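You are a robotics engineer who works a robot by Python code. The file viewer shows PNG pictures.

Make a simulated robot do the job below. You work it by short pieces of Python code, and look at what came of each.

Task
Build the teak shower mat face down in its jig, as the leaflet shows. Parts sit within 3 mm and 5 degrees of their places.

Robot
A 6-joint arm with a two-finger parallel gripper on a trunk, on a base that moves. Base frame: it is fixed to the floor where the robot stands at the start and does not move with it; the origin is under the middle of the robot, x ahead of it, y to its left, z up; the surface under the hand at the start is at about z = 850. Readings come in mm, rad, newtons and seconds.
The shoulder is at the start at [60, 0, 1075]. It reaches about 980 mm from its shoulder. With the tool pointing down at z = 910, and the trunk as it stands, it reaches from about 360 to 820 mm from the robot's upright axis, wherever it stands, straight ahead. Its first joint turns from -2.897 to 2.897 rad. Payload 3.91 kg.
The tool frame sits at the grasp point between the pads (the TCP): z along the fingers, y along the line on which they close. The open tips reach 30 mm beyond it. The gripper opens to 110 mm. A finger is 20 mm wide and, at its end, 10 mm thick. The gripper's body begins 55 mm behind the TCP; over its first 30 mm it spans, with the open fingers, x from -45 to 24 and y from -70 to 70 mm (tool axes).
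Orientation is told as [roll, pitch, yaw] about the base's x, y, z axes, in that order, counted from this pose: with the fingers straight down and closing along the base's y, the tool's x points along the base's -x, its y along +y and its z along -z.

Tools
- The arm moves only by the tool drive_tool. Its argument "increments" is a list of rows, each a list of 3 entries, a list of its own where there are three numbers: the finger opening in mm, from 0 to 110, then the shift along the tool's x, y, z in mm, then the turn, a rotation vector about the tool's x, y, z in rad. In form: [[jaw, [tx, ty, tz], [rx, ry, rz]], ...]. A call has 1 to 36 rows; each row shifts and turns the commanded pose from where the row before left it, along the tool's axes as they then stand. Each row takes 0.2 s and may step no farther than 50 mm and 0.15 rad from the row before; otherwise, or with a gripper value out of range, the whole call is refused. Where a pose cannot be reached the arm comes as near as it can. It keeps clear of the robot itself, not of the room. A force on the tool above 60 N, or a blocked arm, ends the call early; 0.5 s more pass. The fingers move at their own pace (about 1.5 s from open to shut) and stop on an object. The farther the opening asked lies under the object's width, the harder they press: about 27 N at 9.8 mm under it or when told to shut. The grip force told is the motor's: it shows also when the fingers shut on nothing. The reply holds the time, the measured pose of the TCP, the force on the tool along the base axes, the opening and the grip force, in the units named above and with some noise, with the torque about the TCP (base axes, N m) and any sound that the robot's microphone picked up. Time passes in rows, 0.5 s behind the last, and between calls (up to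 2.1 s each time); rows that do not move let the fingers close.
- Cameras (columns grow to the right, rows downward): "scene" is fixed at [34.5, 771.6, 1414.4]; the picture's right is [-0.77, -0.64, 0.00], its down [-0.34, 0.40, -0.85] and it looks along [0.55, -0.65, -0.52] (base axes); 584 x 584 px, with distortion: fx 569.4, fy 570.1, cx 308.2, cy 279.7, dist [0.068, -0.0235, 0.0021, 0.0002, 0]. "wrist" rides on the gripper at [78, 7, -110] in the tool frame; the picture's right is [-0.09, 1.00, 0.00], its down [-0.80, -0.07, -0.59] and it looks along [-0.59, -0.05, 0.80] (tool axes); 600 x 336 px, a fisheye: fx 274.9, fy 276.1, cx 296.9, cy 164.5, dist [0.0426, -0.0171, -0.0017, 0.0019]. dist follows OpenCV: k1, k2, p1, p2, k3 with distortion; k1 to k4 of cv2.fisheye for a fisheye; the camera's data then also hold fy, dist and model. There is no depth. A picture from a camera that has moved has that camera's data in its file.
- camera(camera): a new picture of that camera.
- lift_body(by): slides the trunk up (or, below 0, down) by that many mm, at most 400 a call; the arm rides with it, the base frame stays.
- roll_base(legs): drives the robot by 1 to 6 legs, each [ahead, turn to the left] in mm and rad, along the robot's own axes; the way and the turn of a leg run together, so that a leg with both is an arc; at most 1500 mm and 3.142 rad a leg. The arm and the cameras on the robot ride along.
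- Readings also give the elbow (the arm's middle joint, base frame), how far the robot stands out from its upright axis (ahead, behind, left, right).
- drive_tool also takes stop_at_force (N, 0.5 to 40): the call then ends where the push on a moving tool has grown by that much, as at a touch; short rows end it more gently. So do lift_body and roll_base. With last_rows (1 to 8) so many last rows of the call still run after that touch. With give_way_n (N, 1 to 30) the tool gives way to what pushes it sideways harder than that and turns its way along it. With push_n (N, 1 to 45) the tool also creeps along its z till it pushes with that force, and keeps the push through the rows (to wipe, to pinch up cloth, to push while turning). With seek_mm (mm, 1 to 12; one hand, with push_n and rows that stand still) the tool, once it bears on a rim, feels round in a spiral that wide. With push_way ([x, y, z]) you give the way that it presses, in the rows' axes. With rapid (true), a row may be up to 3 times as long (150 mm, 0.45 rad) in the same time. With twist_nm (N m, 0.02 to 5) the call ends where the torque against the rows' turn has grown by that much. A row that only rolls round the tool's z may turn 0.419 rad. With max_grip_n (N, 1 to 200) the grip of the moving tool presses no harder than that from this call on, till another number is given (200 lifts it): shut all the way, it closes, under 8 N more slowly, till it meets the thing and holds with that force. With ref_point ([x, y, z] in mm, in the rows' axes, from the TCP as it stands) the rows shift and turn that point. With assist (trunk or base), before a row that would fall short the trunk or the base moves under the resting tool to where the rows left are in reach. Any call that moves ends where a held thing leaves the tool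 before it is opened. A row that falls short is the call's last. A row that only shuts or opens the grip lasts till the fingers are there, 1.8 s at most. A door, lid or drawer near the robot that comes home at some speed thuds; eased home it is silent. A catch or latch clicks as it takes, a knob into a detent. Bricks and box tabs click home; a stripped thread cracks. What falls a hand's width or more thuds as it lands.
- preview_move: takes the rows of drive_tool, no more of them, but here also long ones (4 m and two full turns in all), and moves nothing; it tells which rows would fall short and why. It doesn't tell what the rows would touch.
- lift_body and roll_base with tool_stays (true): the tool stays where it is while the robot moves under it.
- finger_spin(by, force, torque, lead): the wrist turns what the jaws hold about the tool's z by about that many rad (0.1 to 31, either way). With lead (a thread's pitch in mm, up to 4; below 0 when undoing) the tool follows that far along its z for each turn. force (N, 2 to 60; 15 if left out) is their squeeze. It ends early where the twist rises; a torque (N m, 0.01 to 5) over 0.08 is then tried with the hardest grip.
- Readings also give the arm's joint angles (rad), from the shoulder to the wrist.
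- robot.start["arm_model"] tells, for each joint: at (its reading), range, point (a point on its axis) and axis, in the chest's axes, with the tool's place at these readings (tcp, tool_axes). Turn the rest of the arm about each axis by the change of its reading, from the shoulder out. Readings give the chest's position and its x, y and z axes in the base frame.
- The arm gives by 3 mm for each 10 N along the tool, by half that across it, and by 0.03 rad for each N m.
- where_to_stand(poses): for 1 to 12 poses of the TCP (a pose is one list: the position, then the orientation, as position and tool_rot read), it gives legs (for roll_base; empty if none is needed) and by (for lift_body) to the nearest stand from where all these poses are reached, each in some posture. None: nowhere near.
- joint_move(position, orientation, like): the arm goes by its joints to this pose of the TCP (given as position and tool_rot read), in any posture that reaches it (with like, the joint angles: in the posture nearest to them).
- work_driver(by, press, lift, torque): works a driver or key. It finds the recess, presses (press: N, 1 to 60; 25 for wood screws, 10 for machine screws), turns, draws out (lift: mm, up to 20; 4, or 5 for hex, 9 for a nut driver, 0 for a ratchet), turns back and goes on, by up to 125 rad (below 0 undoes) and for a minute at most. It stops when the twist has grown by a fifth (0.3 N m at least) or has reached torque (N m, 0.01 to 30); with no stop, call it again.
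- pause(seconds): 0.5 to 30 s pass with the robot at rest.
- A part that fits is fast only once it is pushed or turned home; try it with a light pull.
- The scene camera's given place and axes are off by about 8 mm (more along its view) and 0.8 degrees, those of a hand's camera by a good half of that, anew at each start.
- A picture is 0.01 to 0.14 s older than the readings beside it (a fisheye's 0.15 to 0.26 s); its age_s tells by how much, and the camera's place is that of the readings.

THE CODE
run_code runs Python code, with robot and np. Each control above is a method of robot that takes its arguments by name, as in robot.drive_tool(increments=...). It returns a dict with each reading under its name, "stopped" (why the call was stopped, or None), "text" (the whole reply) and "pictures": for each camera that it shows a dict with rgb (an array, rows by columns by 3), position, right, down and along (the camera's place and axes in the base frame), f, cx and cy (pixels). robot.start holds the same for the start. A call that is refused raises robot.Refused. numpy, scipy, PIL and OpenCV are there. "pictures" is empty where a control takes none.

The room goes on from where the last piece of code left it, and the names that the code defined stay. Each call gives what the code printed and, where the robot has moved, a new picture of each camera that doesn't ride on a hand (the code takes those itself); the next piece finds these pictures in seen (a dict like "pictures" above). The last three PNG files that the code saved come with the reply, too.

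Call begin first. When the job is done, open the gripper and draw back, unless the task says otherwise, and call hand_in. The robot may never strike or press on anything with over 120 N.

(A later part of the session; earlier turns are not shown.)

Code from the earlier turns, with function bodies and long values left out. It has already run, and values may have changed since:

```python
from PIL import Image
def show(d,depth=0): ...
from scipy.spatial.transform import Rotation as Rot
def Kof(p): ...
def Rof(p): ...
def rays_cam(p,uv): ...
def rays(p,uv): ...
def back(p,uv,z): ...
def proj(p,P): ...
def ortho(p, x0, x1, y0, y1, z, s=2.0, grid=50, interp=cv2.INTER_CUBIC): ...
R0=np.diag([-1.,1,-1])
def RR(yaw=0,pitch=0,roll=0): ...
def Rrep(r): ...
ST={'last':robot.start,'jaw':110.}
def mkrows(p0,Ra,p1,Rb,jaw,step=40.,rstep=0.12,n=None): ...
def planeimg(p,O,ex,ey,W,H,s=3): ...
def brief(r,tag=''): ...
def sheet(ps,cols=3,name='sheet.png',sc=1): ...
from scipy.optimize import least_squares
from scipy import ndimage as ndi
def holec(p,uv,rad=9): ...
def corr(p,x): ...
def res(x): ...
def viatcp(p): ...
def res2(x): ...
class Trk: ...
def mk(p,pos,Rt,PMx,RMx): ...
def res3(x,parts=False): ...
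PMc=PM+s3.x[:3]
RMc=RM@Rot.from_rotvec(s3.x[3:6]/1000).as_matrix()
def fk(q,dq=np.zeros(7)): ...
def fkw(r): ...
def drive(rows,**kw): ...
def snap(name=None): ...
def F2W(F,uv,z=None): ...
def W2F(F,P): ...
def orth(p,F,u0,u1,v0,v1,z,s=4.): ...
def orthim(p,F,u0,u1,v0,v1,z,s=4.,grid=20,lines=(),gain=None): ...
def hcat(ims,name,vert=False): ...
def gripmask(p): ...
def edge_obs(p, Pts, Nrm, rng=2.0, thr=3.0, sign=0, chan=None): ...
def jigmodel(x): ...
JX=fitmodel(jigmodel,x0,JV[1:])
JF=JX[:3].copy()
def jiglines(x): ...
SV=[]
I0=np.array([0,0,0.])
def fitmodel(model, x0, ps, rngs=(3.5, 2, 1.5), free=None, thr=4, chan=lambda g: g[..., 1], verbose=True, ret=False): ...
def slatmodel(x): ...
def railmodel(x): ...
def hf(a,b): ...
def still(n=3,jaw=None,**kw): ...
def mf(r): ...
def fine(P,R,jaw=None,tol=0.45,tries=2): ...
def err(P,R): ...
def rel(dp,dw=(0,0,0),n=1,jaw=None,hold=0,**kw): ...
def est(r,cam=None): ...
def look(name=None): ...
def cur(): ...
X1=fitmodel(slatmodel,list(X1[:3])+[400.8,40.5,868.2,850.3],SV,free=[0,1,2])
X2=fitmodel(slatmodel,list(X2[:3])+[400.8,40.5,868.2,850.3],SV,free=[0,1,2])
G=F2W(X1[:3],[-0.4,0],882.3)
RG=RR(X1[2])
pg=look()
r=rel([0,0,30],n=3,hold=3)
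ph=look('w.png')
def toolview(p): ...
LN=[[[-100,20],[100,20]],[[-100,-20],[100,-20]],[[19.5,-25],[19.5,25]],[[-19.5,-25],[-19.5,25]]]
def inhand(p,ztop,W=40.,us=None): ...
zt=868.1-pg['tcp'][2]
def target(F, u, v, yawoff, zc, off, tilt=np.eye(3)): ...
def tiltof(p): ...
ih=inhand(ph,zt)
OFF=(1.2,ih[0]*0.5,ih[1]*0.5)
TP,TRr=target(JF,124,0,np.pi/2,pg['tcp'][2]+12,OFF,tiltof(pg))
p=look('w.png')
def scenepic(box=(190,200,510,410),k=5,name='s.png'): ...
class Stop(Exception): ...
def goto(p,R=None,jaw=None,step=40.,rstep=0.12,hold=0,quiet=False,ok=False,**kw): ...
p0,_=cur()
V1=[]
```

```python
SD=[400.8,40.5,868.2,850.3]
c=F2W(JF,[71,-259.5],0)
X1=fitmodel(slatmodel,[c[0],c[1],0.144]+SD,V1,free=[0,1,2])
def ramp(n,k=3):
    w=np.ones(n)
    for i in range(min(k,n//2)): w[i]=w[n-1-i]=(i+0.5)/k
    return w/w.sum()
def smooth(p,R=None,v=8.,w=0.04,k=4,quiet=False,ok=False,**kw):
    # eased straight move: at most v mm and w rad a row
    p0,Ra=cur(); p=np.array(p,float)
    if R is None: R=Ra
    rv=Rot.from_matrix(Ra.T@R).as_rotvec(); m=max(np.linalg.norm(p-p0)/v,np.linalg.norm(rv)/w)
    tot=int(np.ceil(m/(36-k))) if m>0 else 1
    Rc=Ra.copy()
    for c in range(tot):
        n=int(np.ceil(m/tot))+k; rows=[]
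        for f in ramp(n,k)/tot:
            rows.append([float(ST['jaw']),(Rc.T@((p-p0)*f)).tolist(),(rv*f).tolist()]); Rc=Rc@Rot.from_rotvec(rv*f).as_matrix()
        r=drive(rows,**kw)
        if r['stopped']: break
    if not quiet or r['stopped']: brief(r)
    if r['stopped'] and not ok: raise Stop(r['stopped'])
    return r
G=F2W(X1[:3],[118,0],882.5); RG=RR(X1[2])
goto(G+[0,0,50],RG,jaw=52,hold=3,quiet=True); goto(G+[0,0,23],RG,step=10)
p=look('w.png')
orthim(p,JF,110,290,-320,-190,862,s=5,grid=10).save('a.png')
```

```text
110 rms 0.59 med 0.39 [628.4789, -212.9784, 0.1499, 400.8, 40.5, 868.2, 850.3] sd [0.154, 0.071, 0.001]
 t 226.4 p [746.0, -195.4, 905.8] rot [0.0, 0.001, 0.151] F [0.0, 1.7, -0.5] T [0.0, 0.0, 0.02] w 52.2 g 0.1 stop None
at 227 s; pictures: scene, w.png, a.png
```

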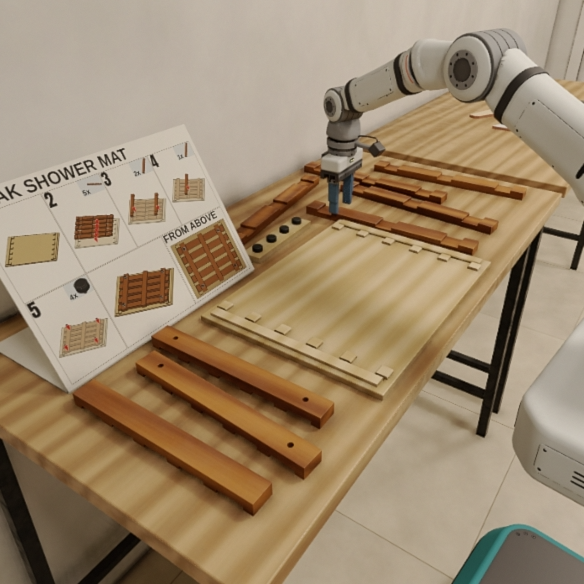

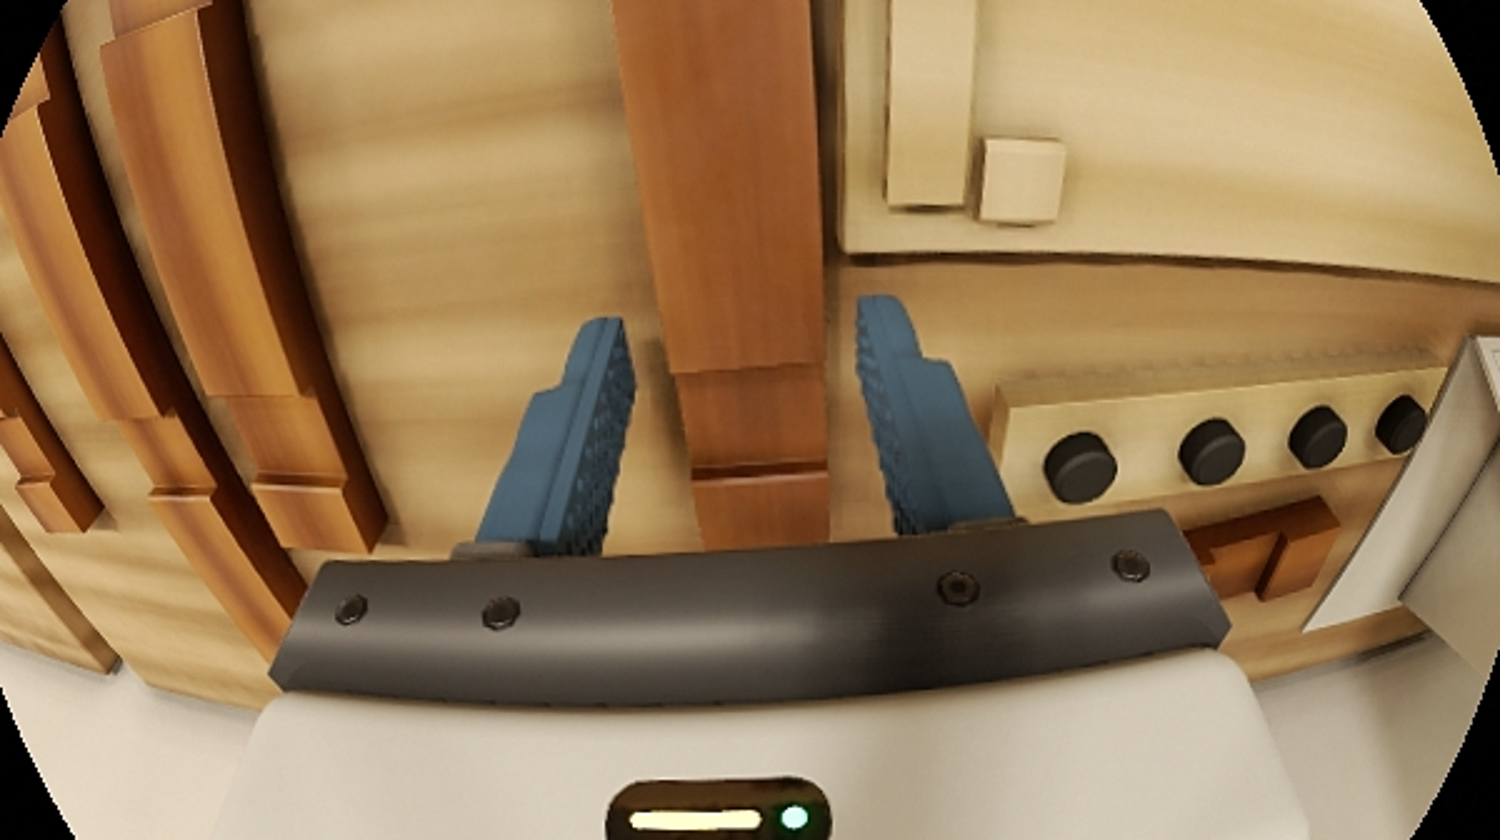

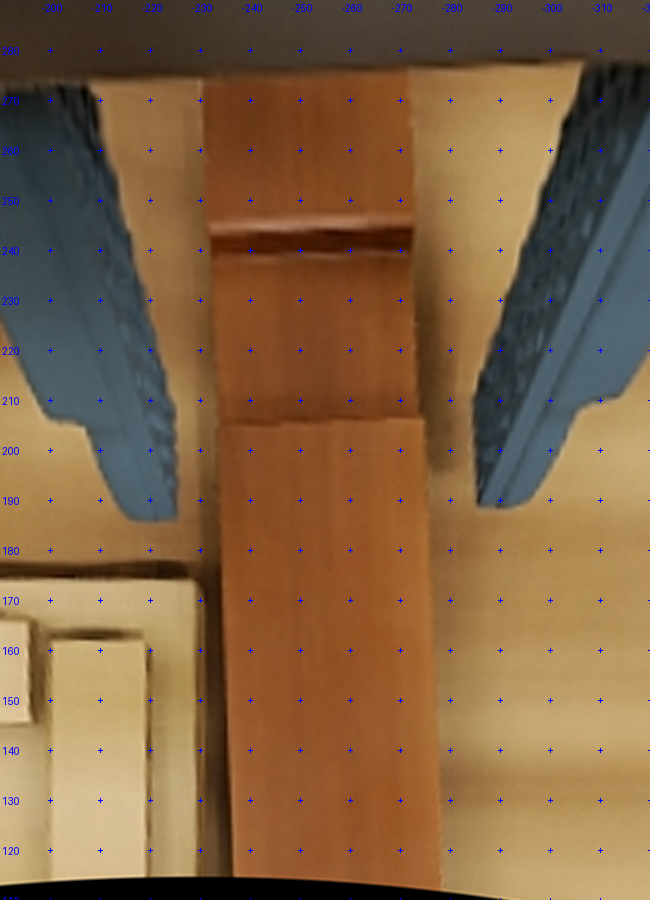

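```python
G=F2W(X1[:3],[121,0],882.5)
goto(G,RG,step=5,stop_at_force=5); r=still(4,jaw=26); brief(r)
G2=F2W(JF,[191,-300],882.5)
smooth(G2,RR(JF[2]),v=4,stop_at_force=12); p=look(); print(inhand(p,868.1-p['tcp'][2],us=list(np.arange(-72,-22,4.))))
r=still(3,jaw=56); brief(r); rel([0,0,70],n=4)
V1=[]
for P,R in [([790,-250,960],RR(0.1)),([640,-270,960],RR(0.1)),([470,-290,960],RR(0.1))]:
    goto(P,R,jaw=90,quiet=True); V1.append(look())
c=F2W(JF,[70,-300],0)
X1=fitmodel(slatmodel,[c[0],c[1],0.11]+SD,V1,free=[0,1,2],rngs=(6,4,2,1.5))
hcat([orthim(q,X1[:3],-215,215,-50,90,868.2,s=2.2,grid=20,lines=[[[200,20],[200,-20],[-200,-20],[-200,20],[200,20]]]) for q in V1],'a.png')
```

```text
t 228.4 p [748.6, -195.1, 883.7] rot [0.0, 0.001, 0.151] F [-0.2, -0.8, -0.3] T [0.0, 0.03, 0.0] w 52.2 g 0.1 stop None
 t 229.7 p [748.9, -195.1, 883.3] rot [0.0, 0.001, 0.151] F [0.8, 0.5, 0.0] T [-0.01, 0.01, 0.03] w 39.6 g 26.6 stop None
    > mean force: [-0.13, 0.07, 0.05]
 t 233.3 p [753.1, -239.6, 882.5] rot [0.0, 0.003, 0.113] F [0.3, 2.4, 3.0] T [0.07, 0.11, -0.11] w 39.7 g 27.4 stop None
(np.float64(0.32291440023107054), np.float64(-0.011902988917234014), np.float64(41.00980304991938), np.float64(0.21987049595436403), 22)
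 t 234.9 p [753.3, -239.3, 882.2] rot [0.0, -0.003, 0.112] F [0.5, -0.1, -0.2] T [0.0, 0.01, 0.0] w 55.8 g 0.2 stop None
    > mean force: [0.27, 0.51, 0.38]
39 rms 0.79 med 0.37 [632.7582, -250.5617, 0.116, 400.8, 40.5, 868.2, 850.3] sd [0.163, 0.136, 0.001]
at 242 s; pictures: scene, a.png
```

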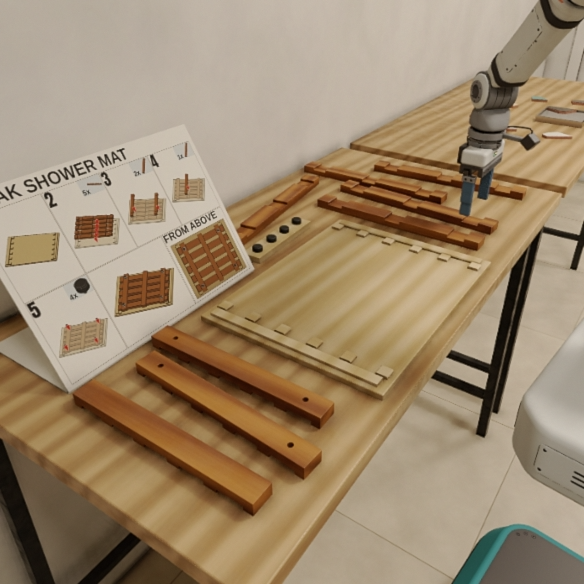

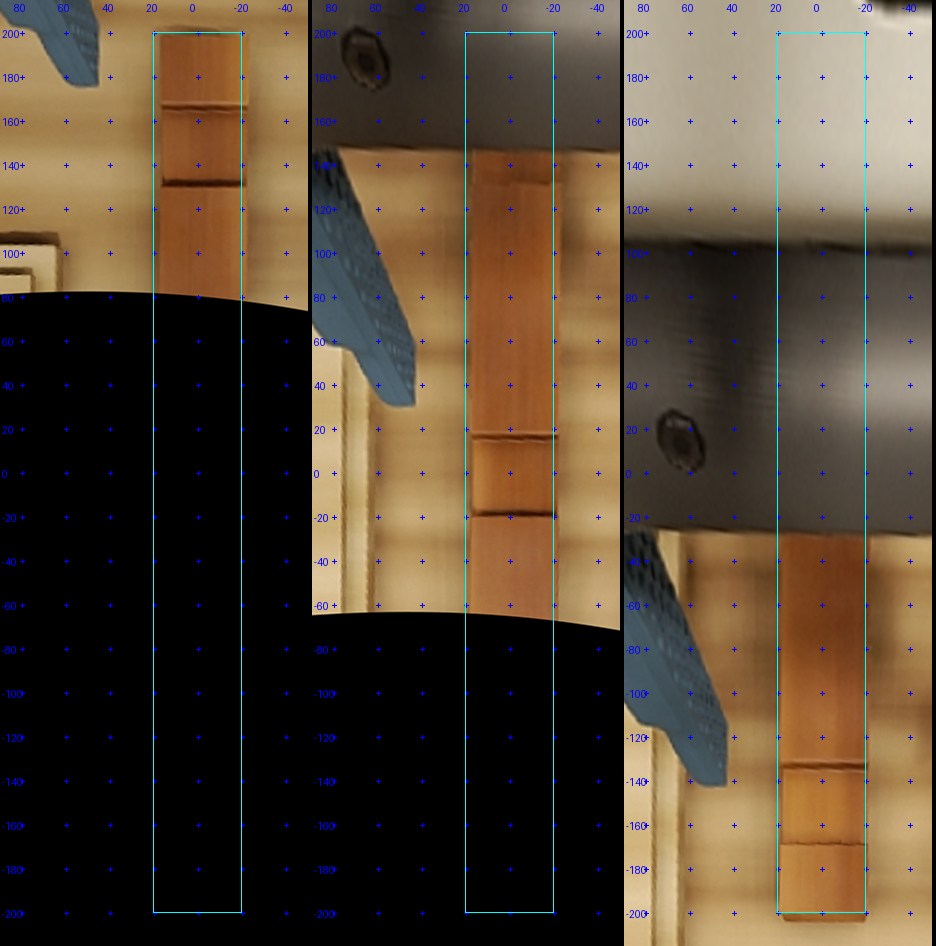

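```python
chroma=lambda g:300*(g[...,1]+2)/(g[...,0]+2)
def fitslat(x0,ps,rngs=(6,4,2.5,2)): return fitmodel(slatmodel,list(x0[:3])+SD,ps,free=[0,1,2],rngs=rngs,chan=chroma,thr=5)
X1=fitslat(X1,V1); fitmodel(slatmodel,X1,V1,free=[0,1,2],rngs=(1.3,))
fitmodel(slatmodel,X2,SV,chan=chroma,rngs=(3,2,2))
def inhand(p,ztop,W=40.,us=None,rng=2.5):
    q=toolview(p)
    if us is None: us=list(np.arange(-72,-22,4.))+list(np.arange(26,50,4.))
    out={}
    for e in(1,-1):
        P=np.array([[u,e*W/2,ztop] for u in us]); Nn=np.array([[0,e,0.]]*len(us))
        q['mask']=np.zeros((336,600),bool)
        oo=edge_obs(q,P,Nn,rng,5,1,chroma)
        out[e]=back(q,[o[1] for o in oo],ztop) if len(oo) else []
    A=np.array([[1,b[0],e] for e in(1,-1) for b in out[e]]); y=np.array([b[1] for e in(1,-1) for b in out[e]])
    s=least_squares(lambda x:A@x-y,[0,0,W/2],loss='soft_l1',f_scale=0.1)
    return np.round([s.x[0],s.x[1]*1000,2*s.x[2],np.median(np.abs(s.fun)),len(y)],2)
print(inhand(pg,zt),inhand(ph,zt))
G=F2W(X1[:3],[0,0],881.3); RG=RR(X1[2])
goto(G+[0,0,50],RG,jaw=54,quiet=True); goto(G+[0,0,8],RG,step=8,quiet=True); goto(G,RG,step=2,stop_at_force=5); print(err(G,RG))
r=still(4,jaw=0); brief(r); pg=look(); zt=868.1-pg['tcp'][2]; print(err(G,RG),inhand(pg,zt))
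smooth(pg['tcp']+[0,0,6],v=2); T=[pg,look()]
p0,Ra=cur()
for a in(0.07,-0.14,0.07):
    r=rel([0,0,0],[0,0,a],n=int(round(abs(a)/0.07))); brief(r)
    if r['stopped']: break
    T.append(look()); print(inhand(T[-1],zt),T[-1]['read']['mean force'])
hcat([orthim(toolview(q),I0,-80,55,-30,30,zt,s=6,grid=10,lines=LN) for q in T],'a.png')
```

```text
50 rms 0.73 med 0.49 [632.9397, -252.2301, 0.1079, 400.8, 40.5, 868.2, 850.3] sd [0.176, 0.102, 0.001]
34 rms 0.65 med 0.42 [633.0098, -252.0895, 0.1073, 400.8, 40.5, 868.2, 850.3] sd [0.162, 0.168, 0.001]
343 rms 0.61 med 0.36 [644.1091, -351.0193, 0.0521, 400.1237, 39.7707, 868.6092, 850.6909] sd [0.094, 0.057, 0.0, 0.278, 0.194, 0.229, 0.305]
[ 0.65 -1.57 40.94  0.07 35.  ] [ 0.45 -3.03 40.53  0.13 35.  ]
 t 246.0 p [634.1, -254.0, 883.4] rot [0.004, -0.005, 0.111] F [0.4, -0.5, -0.6] T [0.02, -0.03, 0.0] w 53.7 g 0.1 stop None
[ 0.62 -0.39  1.19  5.33 -3.21  3.97]
 t 247.4 p [633.8, -254.0, 883.1] rot [0.004, -0.003, 0.111] F [-1.0, 0.1, 1.0] T [0.01, 0.02, 0.03] w 39.6 g 27.1 stop None
    > mean force: [-0.05, 0.42, 0.54]
[ 0.49 -1.24  1.13  5.26 -3.57  3.53] [ 0.76 -0.06 41.1   0.01 33.  ]
 t 249.8 p [633.6, -254.0, 888.0] rot [0.004, -0.003, 0.111] F [-0.5, 0.8, -1.8] T [0.01, 0.01, -0.01] w 39.6 g 27.0 stop None
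 t 250.7 p [633.7, -253.3, 887.7] rot [0.005, -0.004, 0.178] F [-1.6, 0.4, -1.5] T [0.0, 0.0, 0.01] w 39.6 g 27.0 stop None
[ 0.72 -0.06 41.03  0.06 33.  ] [0.33, -0.36, -1.88]
 t 252.0 p [633.2, -253.3, 887.7] rot [0.007, -0.004, 0.041] F [-0.4, -0.7, -1.2] T [-0.01, -0.01, 0.06] w 39.6 g 26.8 stop None
[ 0.73 -1.78 41.12  0.08 33.  ] [0.0, 0.27, -1.91]
 t 253.2 p [633.5, -253.0, 888.0] rot [0.006, -0.003, 0.109] F [0.6, -0.5, -1.6] T [0.01, 0.05, 0.01] w 39.6 g 27.1 stop None
[ 0.74 -0.55 41.09  0.07 33.  ] [0.08, -0.15, -1.68]
at 254 s; pictures: scene, a.png
```

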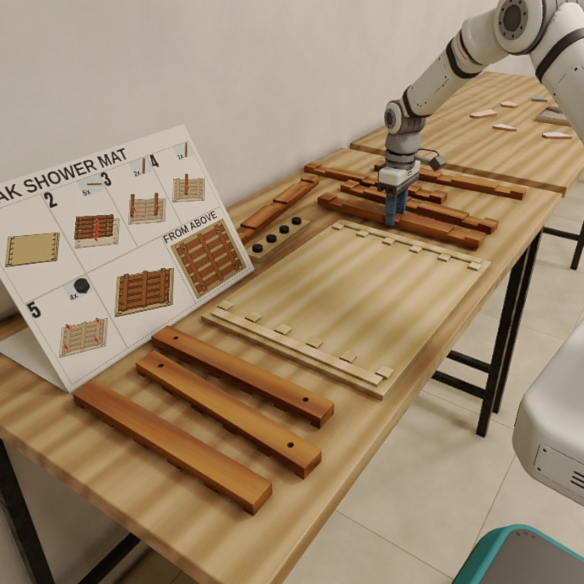

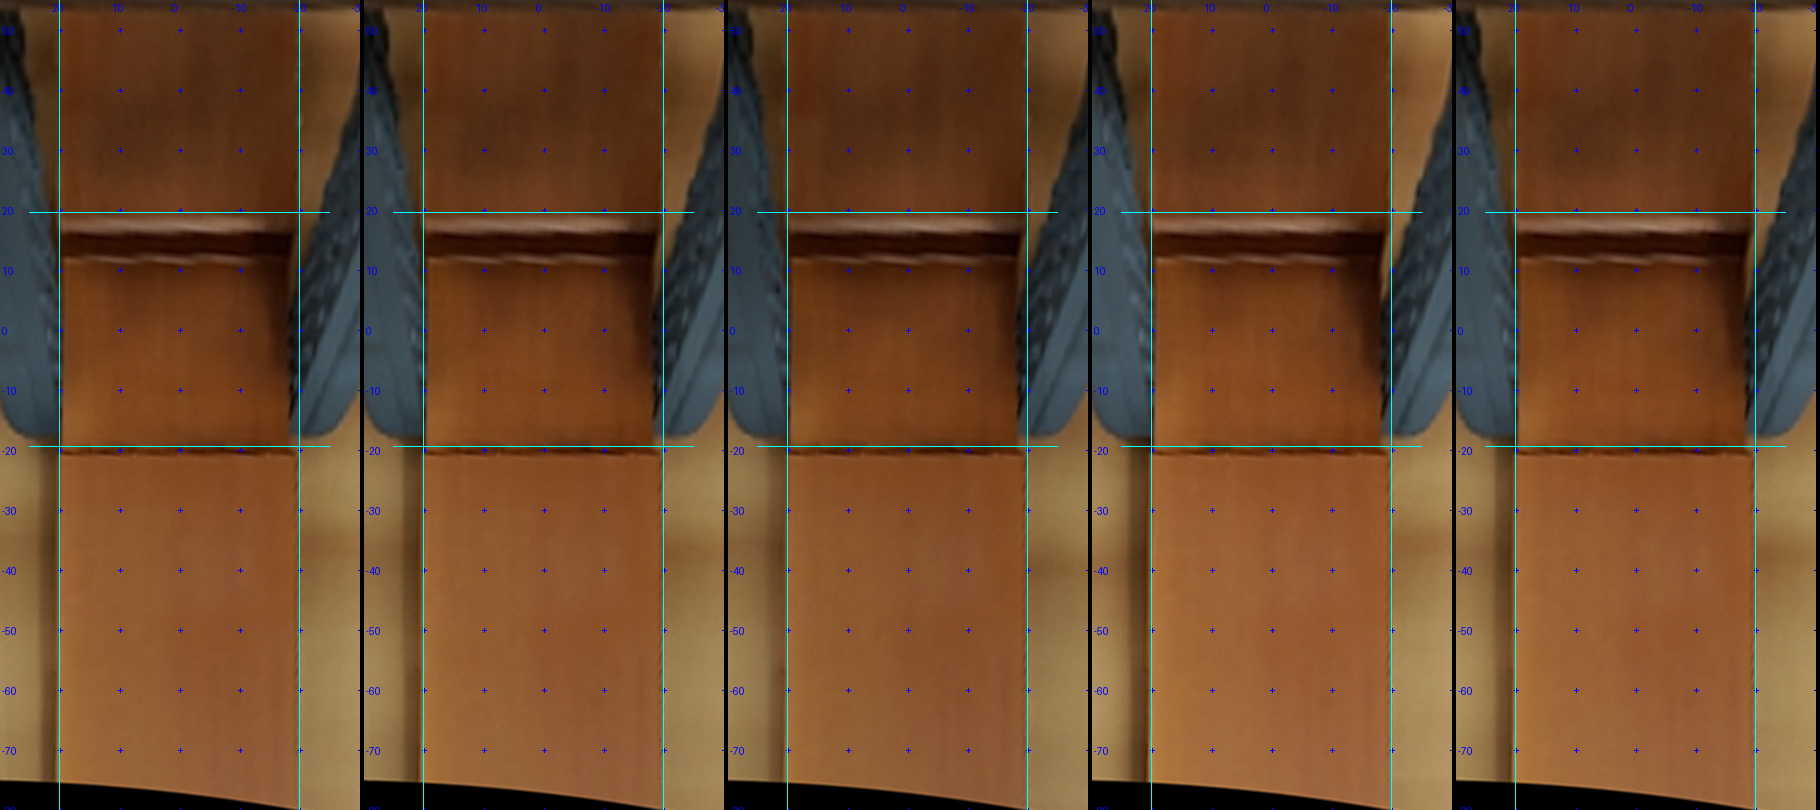

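```python
OFF=(-0.7,0.3,0.0)
TP,TRr=target(JF,124,0,np.pi/2,pg['tcp'][2]+12,OFF,tiltof(pg)); print(TP)
p0,Ra=cur(); zc=pg['tcp'][2]+29
smooth([p0[0],p0[1],zc],v=5)
smooth([545,-170,zc],v=8)
smooth([535,0,zc],TRr,v=8,w=0.035)
smooth([TP[0],TP[1],zc],TRr,v=8)
smooth(TP+[0,0,9],TRr,v=3); p=look('w.png'); print(err(TP+[0,0,9],TRr),inhand(p,zt))
sq=scenepic()
```

```text
[652.76  51.55 894.43]
 t 255.7 p [633.6, -252.6, 912.0] rot [0.006, -0.003, 0.109] F [-0.2, 0.1, -1.6] T [-0.02, -0.01, 0.01] w 39.6 g 26.7 stop None
 t 259.7 p [545.4, -168.9, 912.0] rot [0.006, -0.003, 0.109] F [0.6, 0.4, -1.9] T [0.0, 0.05, 0.0] w 39.6 g 26.8 stop None
 t 270.7 p [536.0, -1.6, 912.6] rot [0.009, 0.0, 1.681] F [-0.6, -0.6, -2.2] T [-0.01, -0.03, 0.03] w 39.6 g 27.1 stop None
 t 275.2 p [651.5, 51.4, 912.4] rot [0.001, -0.005, 1.68] F [0.3, 0.2, -1.0] T [-0.01, 0.0, -0.01] w 39.6 g 27.4 stop None
 t 277.0 p [653.9, 51.3, 903.3] rot [0.002, -0.005, 1.68] F [-0.1, 0.2, -1.6] T [-0.01, 0.01, -0.03] w 39.6 g 26.9 stop None
[ 0.05 -0.29 -1.04  1.11 -3.82 -3.13] [-0.12 -2.55 41.03  0.08 33.  ]
at 278 s; pictures: scene, w.png, s.png
```

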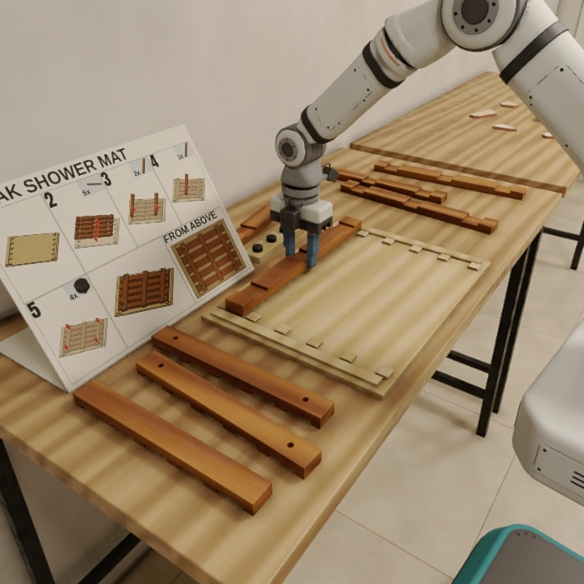

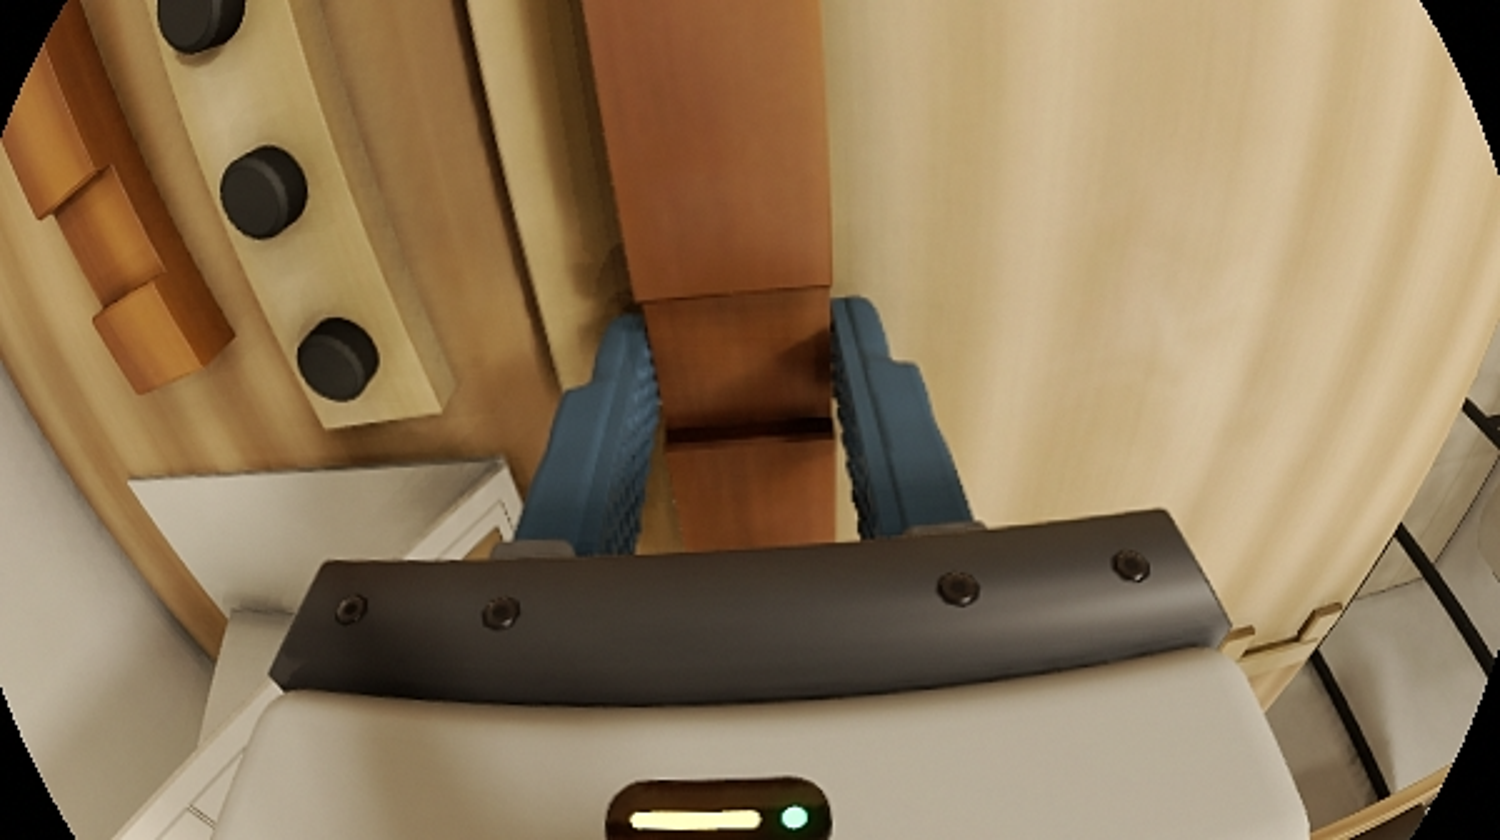

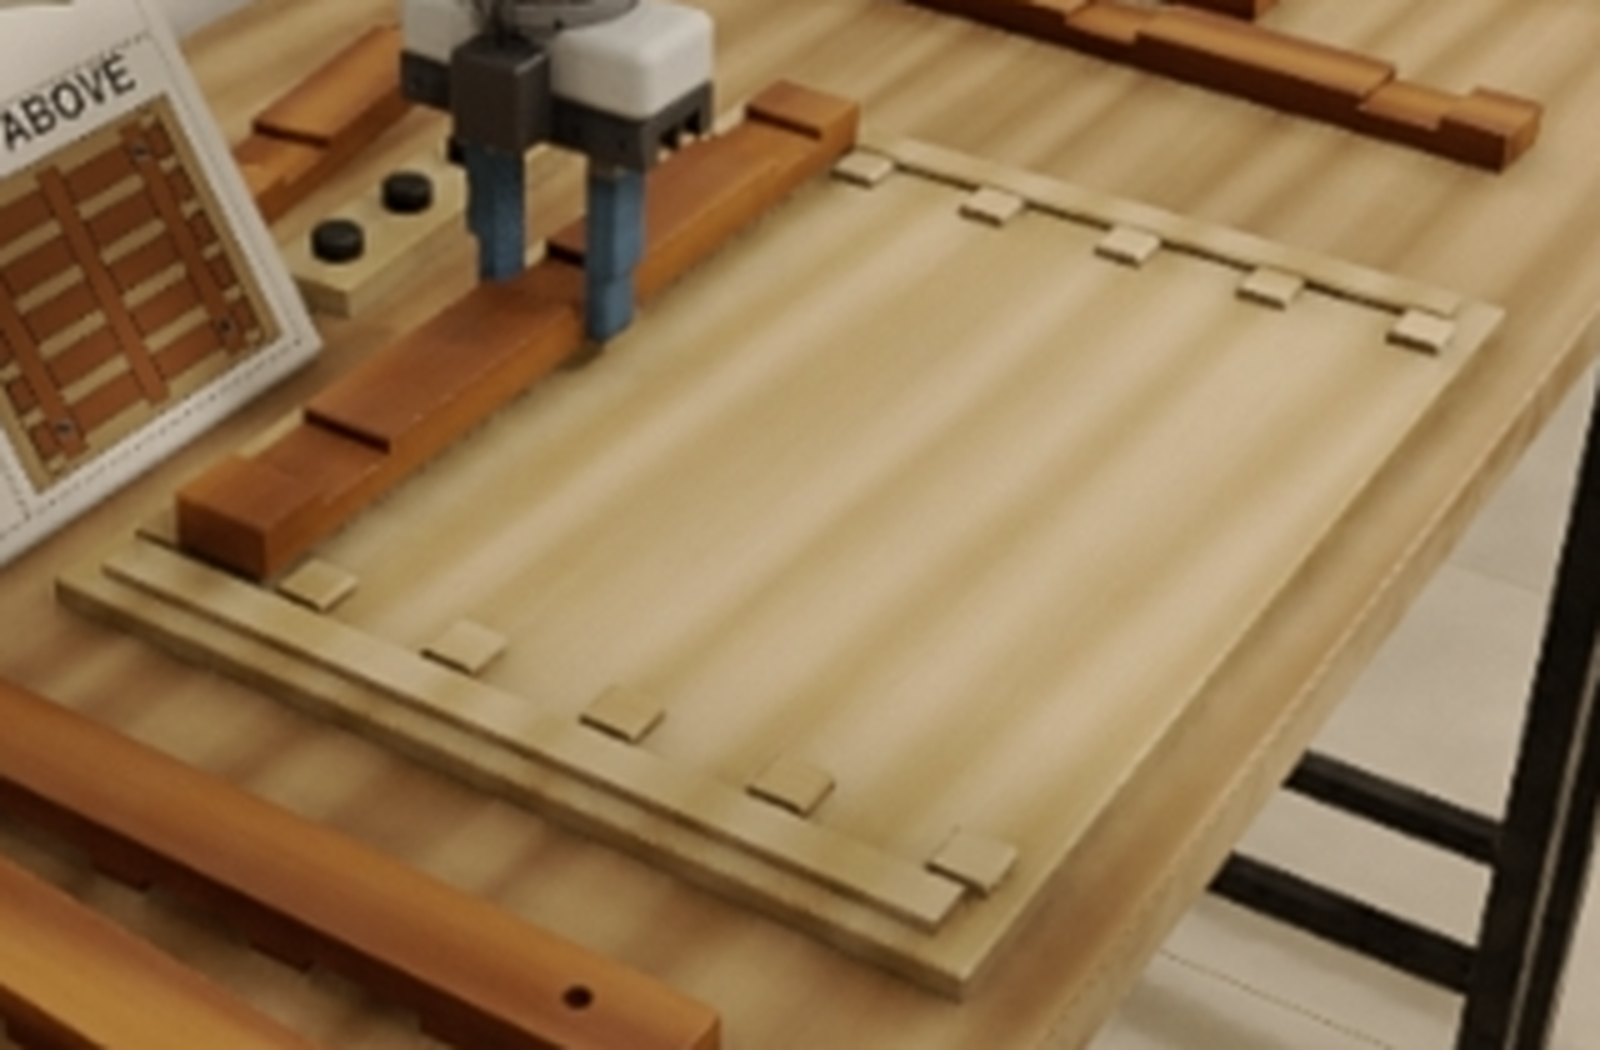

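```python
rel([0,0.2,0],[0,0.002,0.003],n=2); print(err(TP,TRr))
def lower(d,step=0.7,f=4,**kw):
    r=rel([0,0,-d],n=int(np.ceil(d/step)),stop_at_force=f,**kw); r2=still(4)
    print('lower:',(r['stopped'] or 'no stop')[:50],'F',r2.get('mean force'),'T',r2['wrist_torque'],'w',r2['width']); return r
lower(10); p=look(); print(err(TP,TRr),inhand(p,zt))
sq=scenepic()
```

```text
[0.57 0.11 8.56 1.98 2.24 2.71]
lower: stopped in row 15: the force on the tool changed b F [0.13, -0.06, -1.91] T [-0.16, -0.05, -0.07] w 39.6
[0.63 0.89 0.43 2.35 2.3  3.08] [-0.14 -1.14 41.2   0.09 33.  ]
at 283 s; pictures: scene, s.png
```

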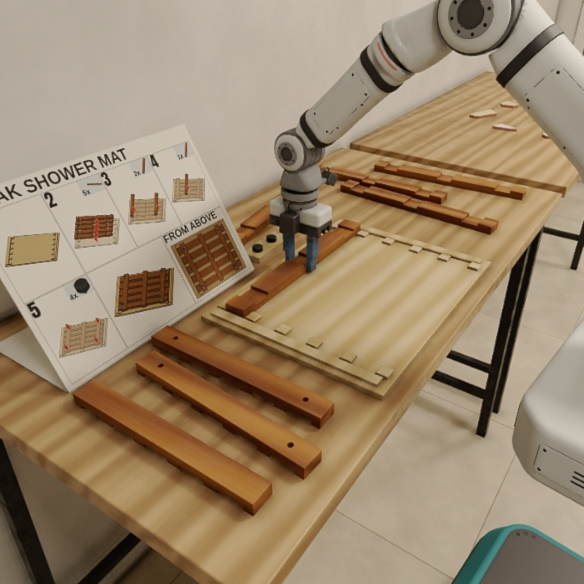

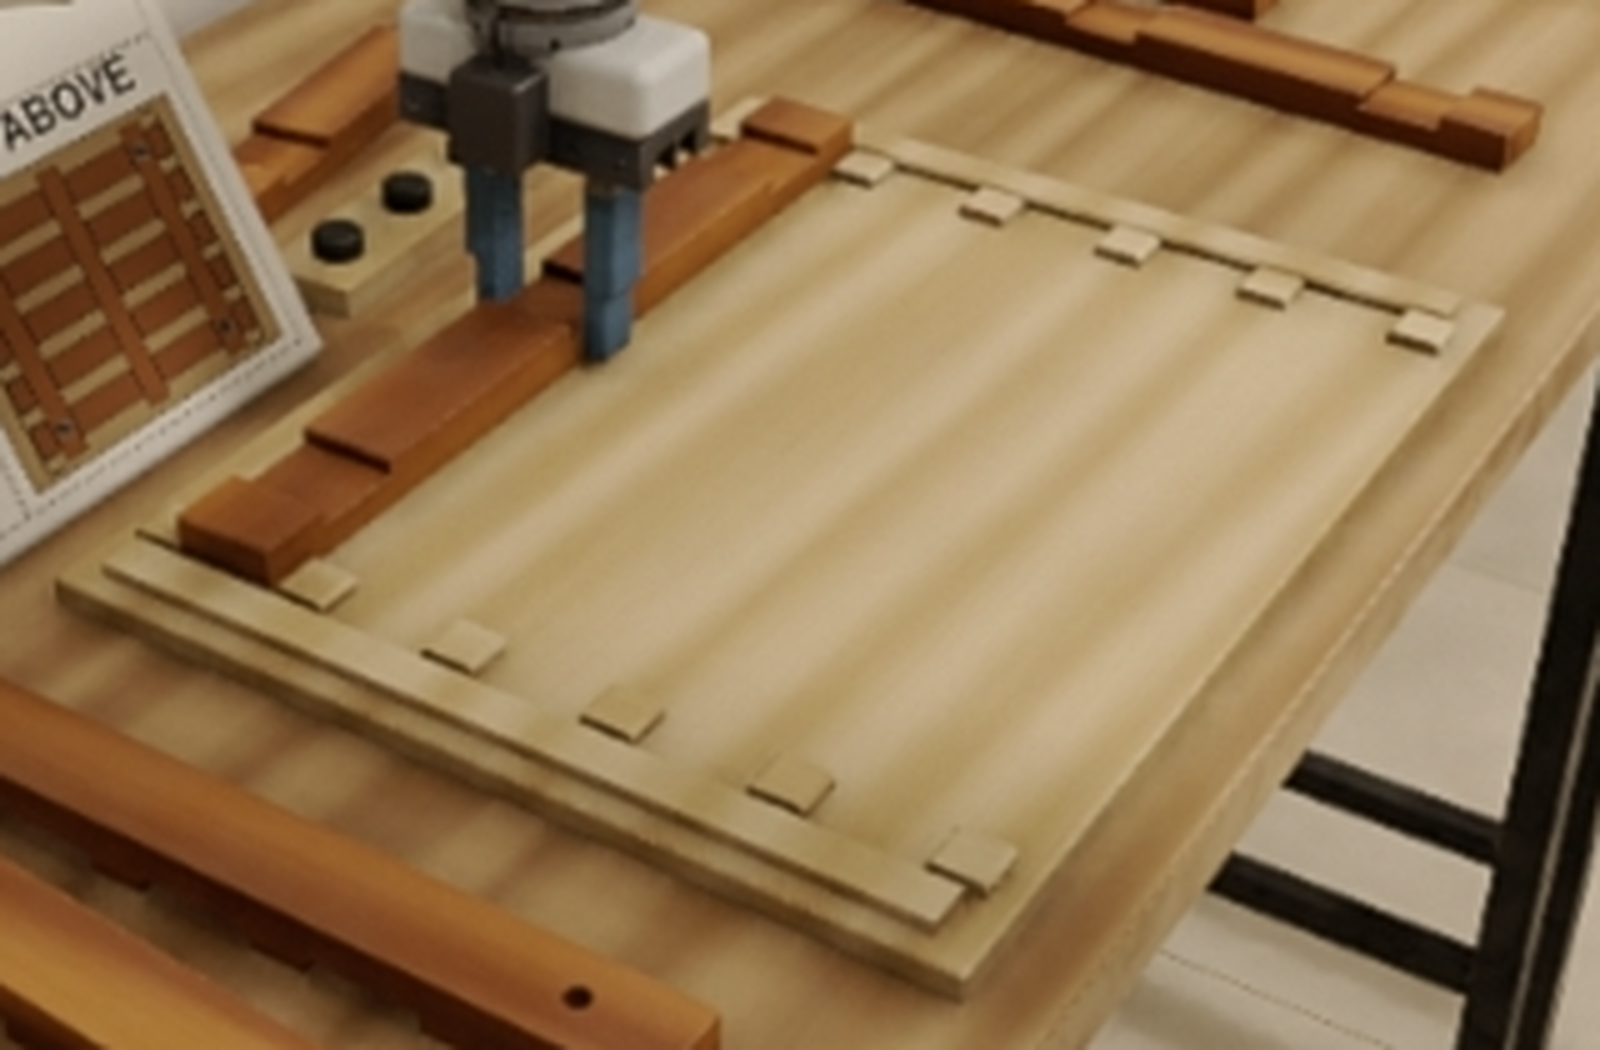

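```python
r=rel([0,0,-1.5],n=3,hold=4); brief(r); print(err(TP,TRr))
r=rel([0,0,1.0],n=2); r=still(3,jaw=47); brief(r)
rel([0,0,30],n=4); goto(cur()[0]+[0,0,30],quiet=True)
def inspect_ends(us,z=950):
    out=[]
    for v in(-1,1):
        for u in (us if v<0 else us[::-1]):
            goto(F2W(JF,[u,v*185],z),RR(JF[2]),jaw=100,quiet=True); out.append(look())
    return out
E1=inspect_ends([150])
def slotlines(k,z=880): return [F2W(JF,np.array([[k*62+a*20,b*200] for a,b in[(1,1),(1,-1),(-1,-1),(-1,1),(1,1)]]),z)]
hcat([orthim(E1[1],JF,70,190,110,240,880,s=6,grid=10,lines=slotlines(2)),orthim(E1[0],JF,70,190,-240,-110,880,s=6,grid=10,lines=slotlines(2))],'a.png')
sheet(E1,2,sc=1.5)
```

```text
t 284.6 p [652.4, 50.6, 893.7] rot [0.004, -0.007, 1.684] F [1.6, 1.5, 2.4] T [-0.27, -0.07, -0.11] w 39.6 g 26.6 stop None
    > mean force: [0.94, 1.91, 2.27]
[-0.12 -0.12 -0.42  2.97  0.33  2.29]
 t 286.1 p [652.5, 50.6, 894.0] rot [0.012, -0.004, 1.683] F [0.3, -0.2, -0.4] T [0.01, -0.02, 0.02] w 46.4 g 0.0 stop None
    > mean force: [0.54, 0.56, 0.45]
at 295 s; pictures: scene, a.png, sheet.png
```

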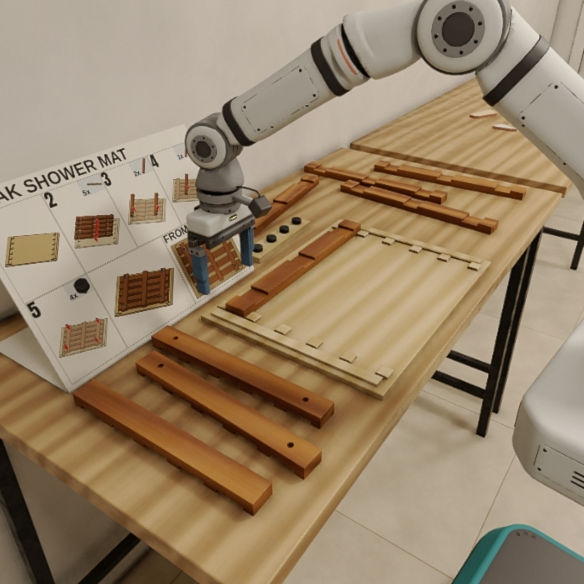

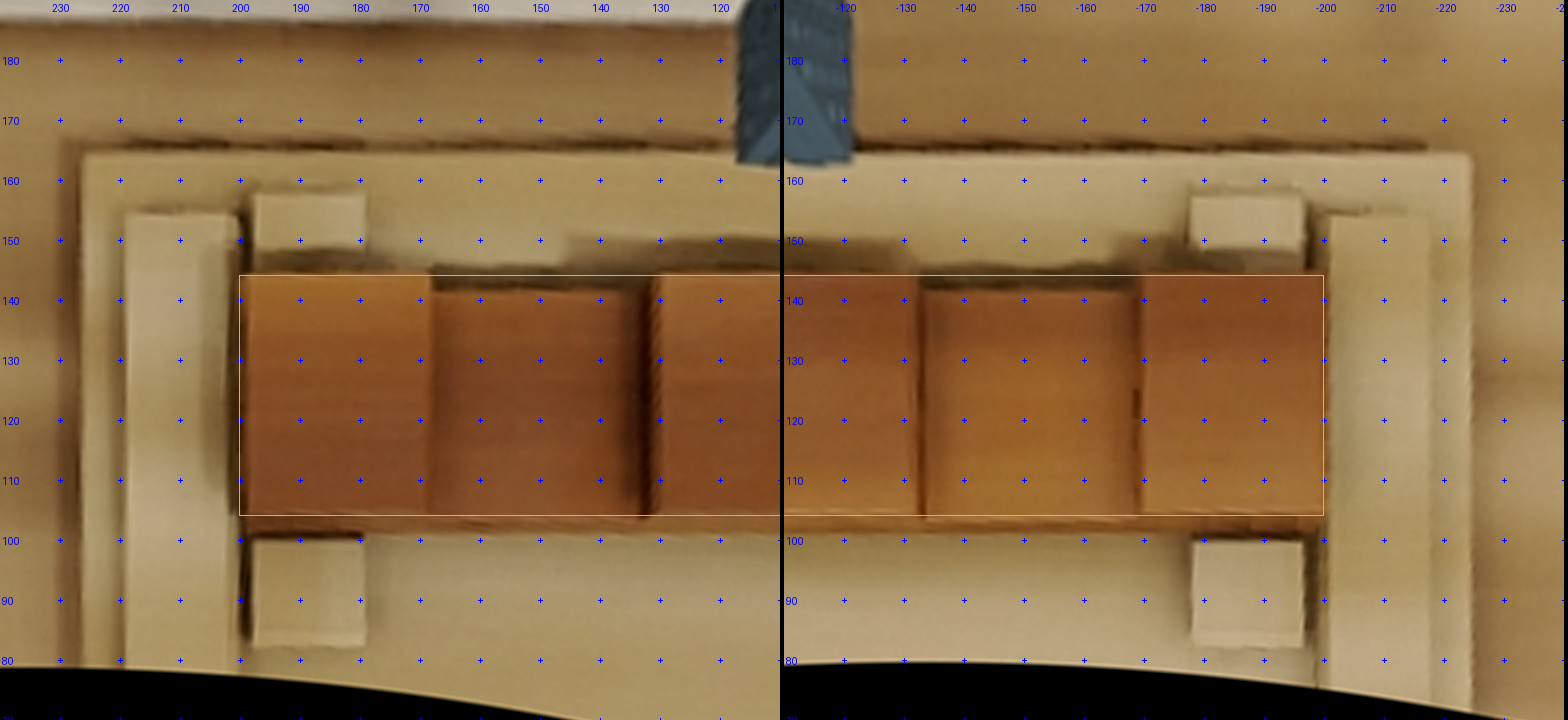

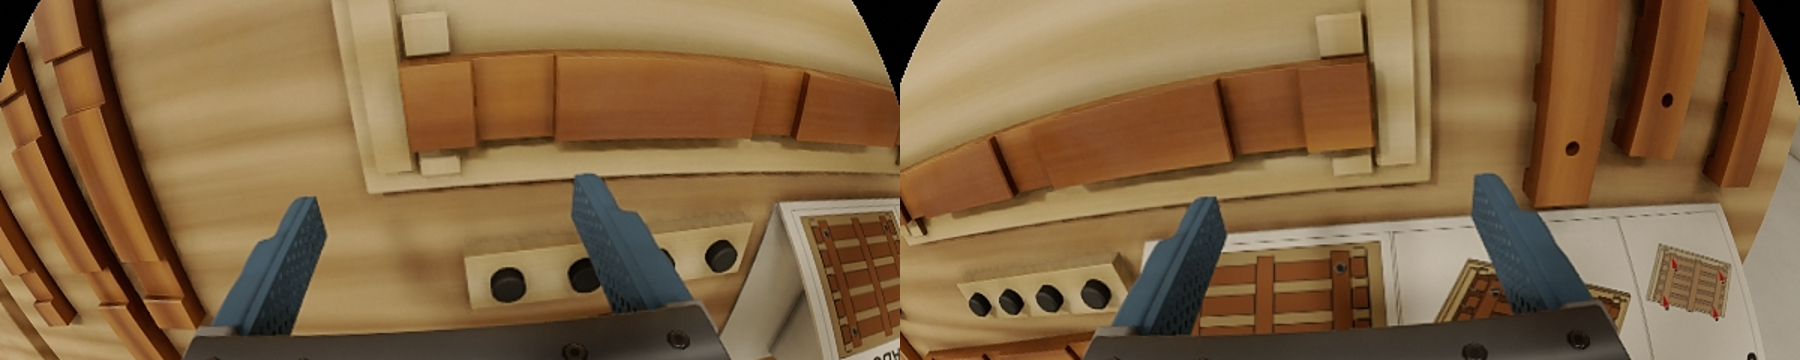

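```python
def pick(X,zg=881.6,jaw=54,W=40.,ztop=868.1,du=0.,lift=6,yawoff=0.):
    G=F2W(X[:3],[du,0],zg); RG=RR(X[2]+yawoff)
    goto(G+[0,0,55],RG,jaw=jaw,quiet=True); goto(G+[0,0,24],RG,step=8,quiet=True)
    ph=look(); z=ztop-ph['tcp'][2]
    goto(G+[0,0,6],RG,step=4,quiet=True,stop_at_force=5); goto(G,RG,step=2,quiet=True,stop_at_force=5)
    r=still(4,jaw=0); pg=look(); brief(pg['read'],'grip'); z=ztop-pg['tcp'][2]; print('err',err(G,RG),'inhand',inhand(pg,z,W))
    smooth(pg['tcp']+[0,0,lift],v=2,quiet=True); pl=look(); print('lifted',pl['read']['mean force'],pl['read']['wrist_torque'],pl['width'],inhand(pl,z,W))
    return pg,pl,z
def handpic(ps,z,name='a.png',W=40):
    L=[[[-100,W/2],[100,W/2]],[[-100,-W/2],[100,-W/2]],[[20,-25],[20,25]],[[-20,-25],[-20,25]]]
    hcat([orthim(toolview(q),I0,-40,40,-30,30,z,s=10,grid=5,lines=L) for q in ps],name)
def notchprof(p,z):
    a=orth(toolview(p),I0,-28,28,-12,12,z,s=10)[...,0].astype(float).mean(1); u=28-(np.arange(len(a))+.5)/10
    g=ndi.gaussian_filter1d(a,2,order=1)*10
    from scipy.signal import find_peaks
    k,_=find_peaks(np.abs(g),height=6); return [(round(float(u[i]),1),int(-g[i])) for i in k]
print('first slat',notchprof(pg,zt))
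goto(F2W(JF,[100,0],980),quiet=True)
X2=np.array([644.2,-351.0,0.0525])
pg,pl,zt=pick(X2); print(notchprof(pl,zt)); handpic([pg,pl],zt)
```

```text
first slat [(18.6, -27), (16.4, 73), (13.7, 6), (12.3, -50), (11.1, 30), (10.1, -8), (8.1, -6), (-18.8, 11), (-19.8, 26), (-20.9, -59)]
grip t 305.3 p [645.6, -351.7, 880.6] rot [0.0, 0.004, 0.051] F [0.9, -0.8, 0.6] T [0.01, 0.01, -0.02] w 39.4 g 27.4 stop None
    > mean force: [0.02, -0.53, 0.55]
err [ 0.77  0.43 -1.   -0.22  4.96 -1.72] inhand [ 0.56 -0.44 40.64  0.06 33.  ]
lifted [-0.36, 0.14, -1.47] [-0.01, -0.03, -0.01] 39.4 [ 0.6  -0.03 40.6   0.01 33.  ]
[(19.6, -26), (17.4, 63), (15.9, -8), (13.3, -55), (12.2, 25), (11.1, -6), (9.2, -6), (-18.8, 25), (-19.8, -59)]
at 308 s; pictures: scene, a.png
```

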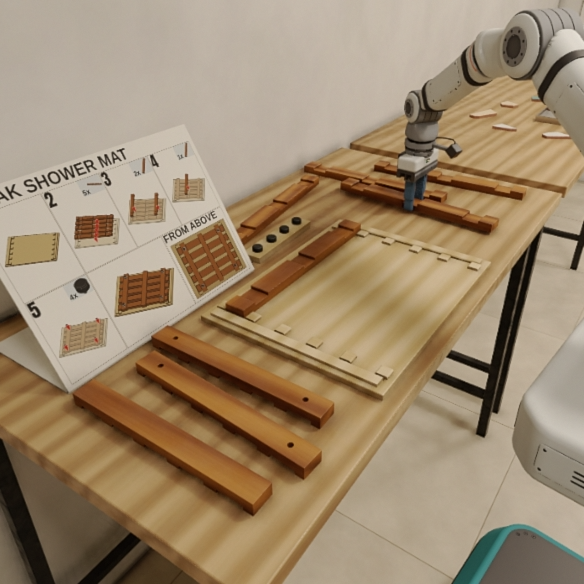

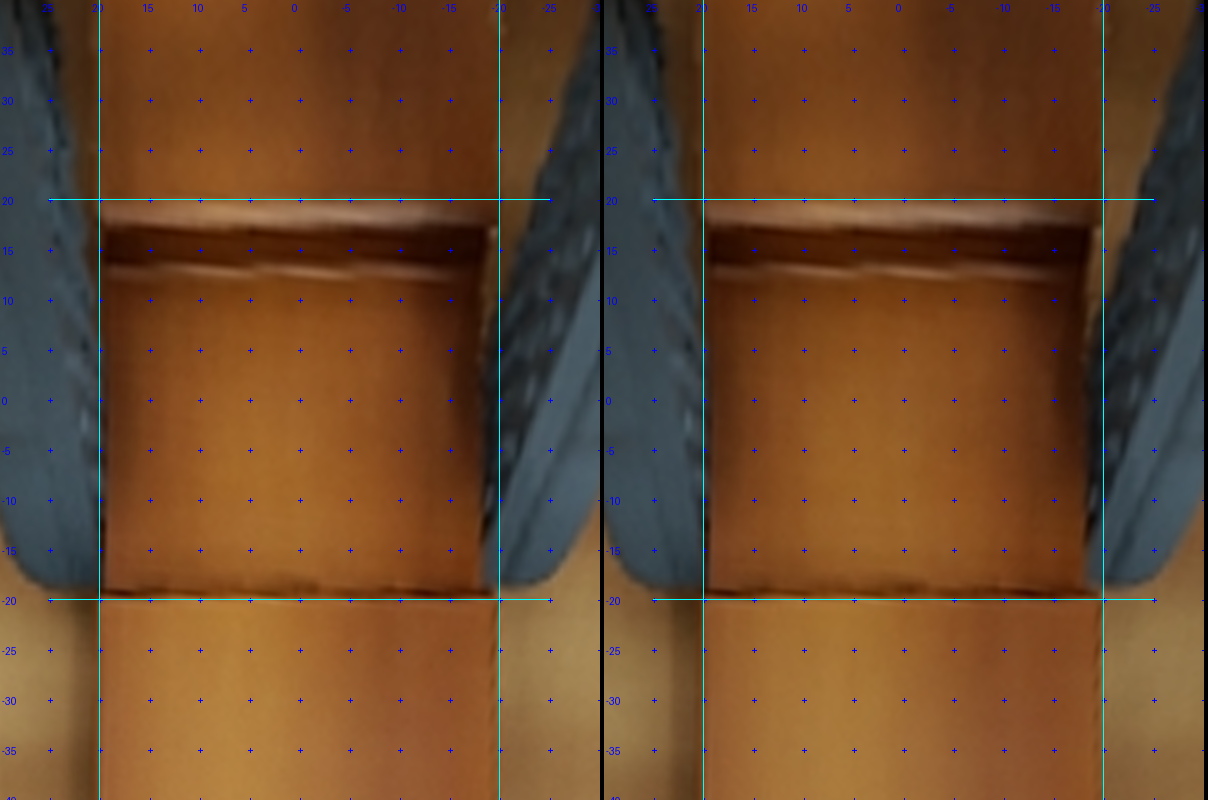

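```python
def trim(TP,TRr,dz,tries=3,tolp=0.45,tolr=2.5):
    for k in range(tries+1):
        p=look(); e=err(TP+[0,0,dz],TRr)
        if k==tries or (np.abs(e[:2]).max()<tolp and abs(e[5])<tolr and np.abs(e[3:5]).max()<2*tolr): break
        g=0.8 if k==0 else 0.6
        rel(np.r_[-e[:2]*g,0],-e[3:]/1000*g,n=2)
    print('trim',k,e); return p
def carry_slat(pg,OFF,k,yawoff,via):
    TP,TRr=target(JF,62*k,0,yawoff,pg['tcp'][2]+12,OFF,tiltof(pg))
    p0,Ra=cur(); zc=pg['tcp'][2]+40
    smooth([p0[0],p0[1],zc],v=5,quiet=True)
    for xy,turn in via: smooth([xy[0],xy[1],zc],TRr if turn else None,v=8,w=0.035,quiet=True)
    smooth([TP[0],TP[1],zc],TRr,v=8,w=0.035,quiet=True)
    smooth(TP+[0,0,8.5],TRr,v=3,quiet=True,stop_at_force=4); p=trim(TP,TRr,8.5); print(inhand(p,zt),notchprof(p,zt))
    return TP,TRr
TP,TRr=carry_slat(pg,(-0.1,0.3,0),1,np.pi/2,[((560,-180),0),((535,0),1)])
lower(cur()[0][2]-TP[2]+1.5); p=look(); print(err(TP,TRr),inhand(p,zt))
sq=scenepic()
```

```text
trim 3 [-0.53  0.3   0.59 -1.63  0.07 -2.83]
[-0.25 -2.54 40.93  0.07 33.  ] [(19.8, 28), (17.4, 31), (12.9, -24), (9.1, -12), (-19.0, 29), (-19.9, -58)]
lower: stopped in row 16: the force on the tool changed b F [0.21, 0.81, -1.44] T [0.07, -0.01, 0.11] w 39.4
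[-0.35 -0.15  0.75 -0.81 -0.41 -0.89] [-0.3  -2.48 41.02  0.06 33.  ]
at 342 s; pictures: scene, s.png
```

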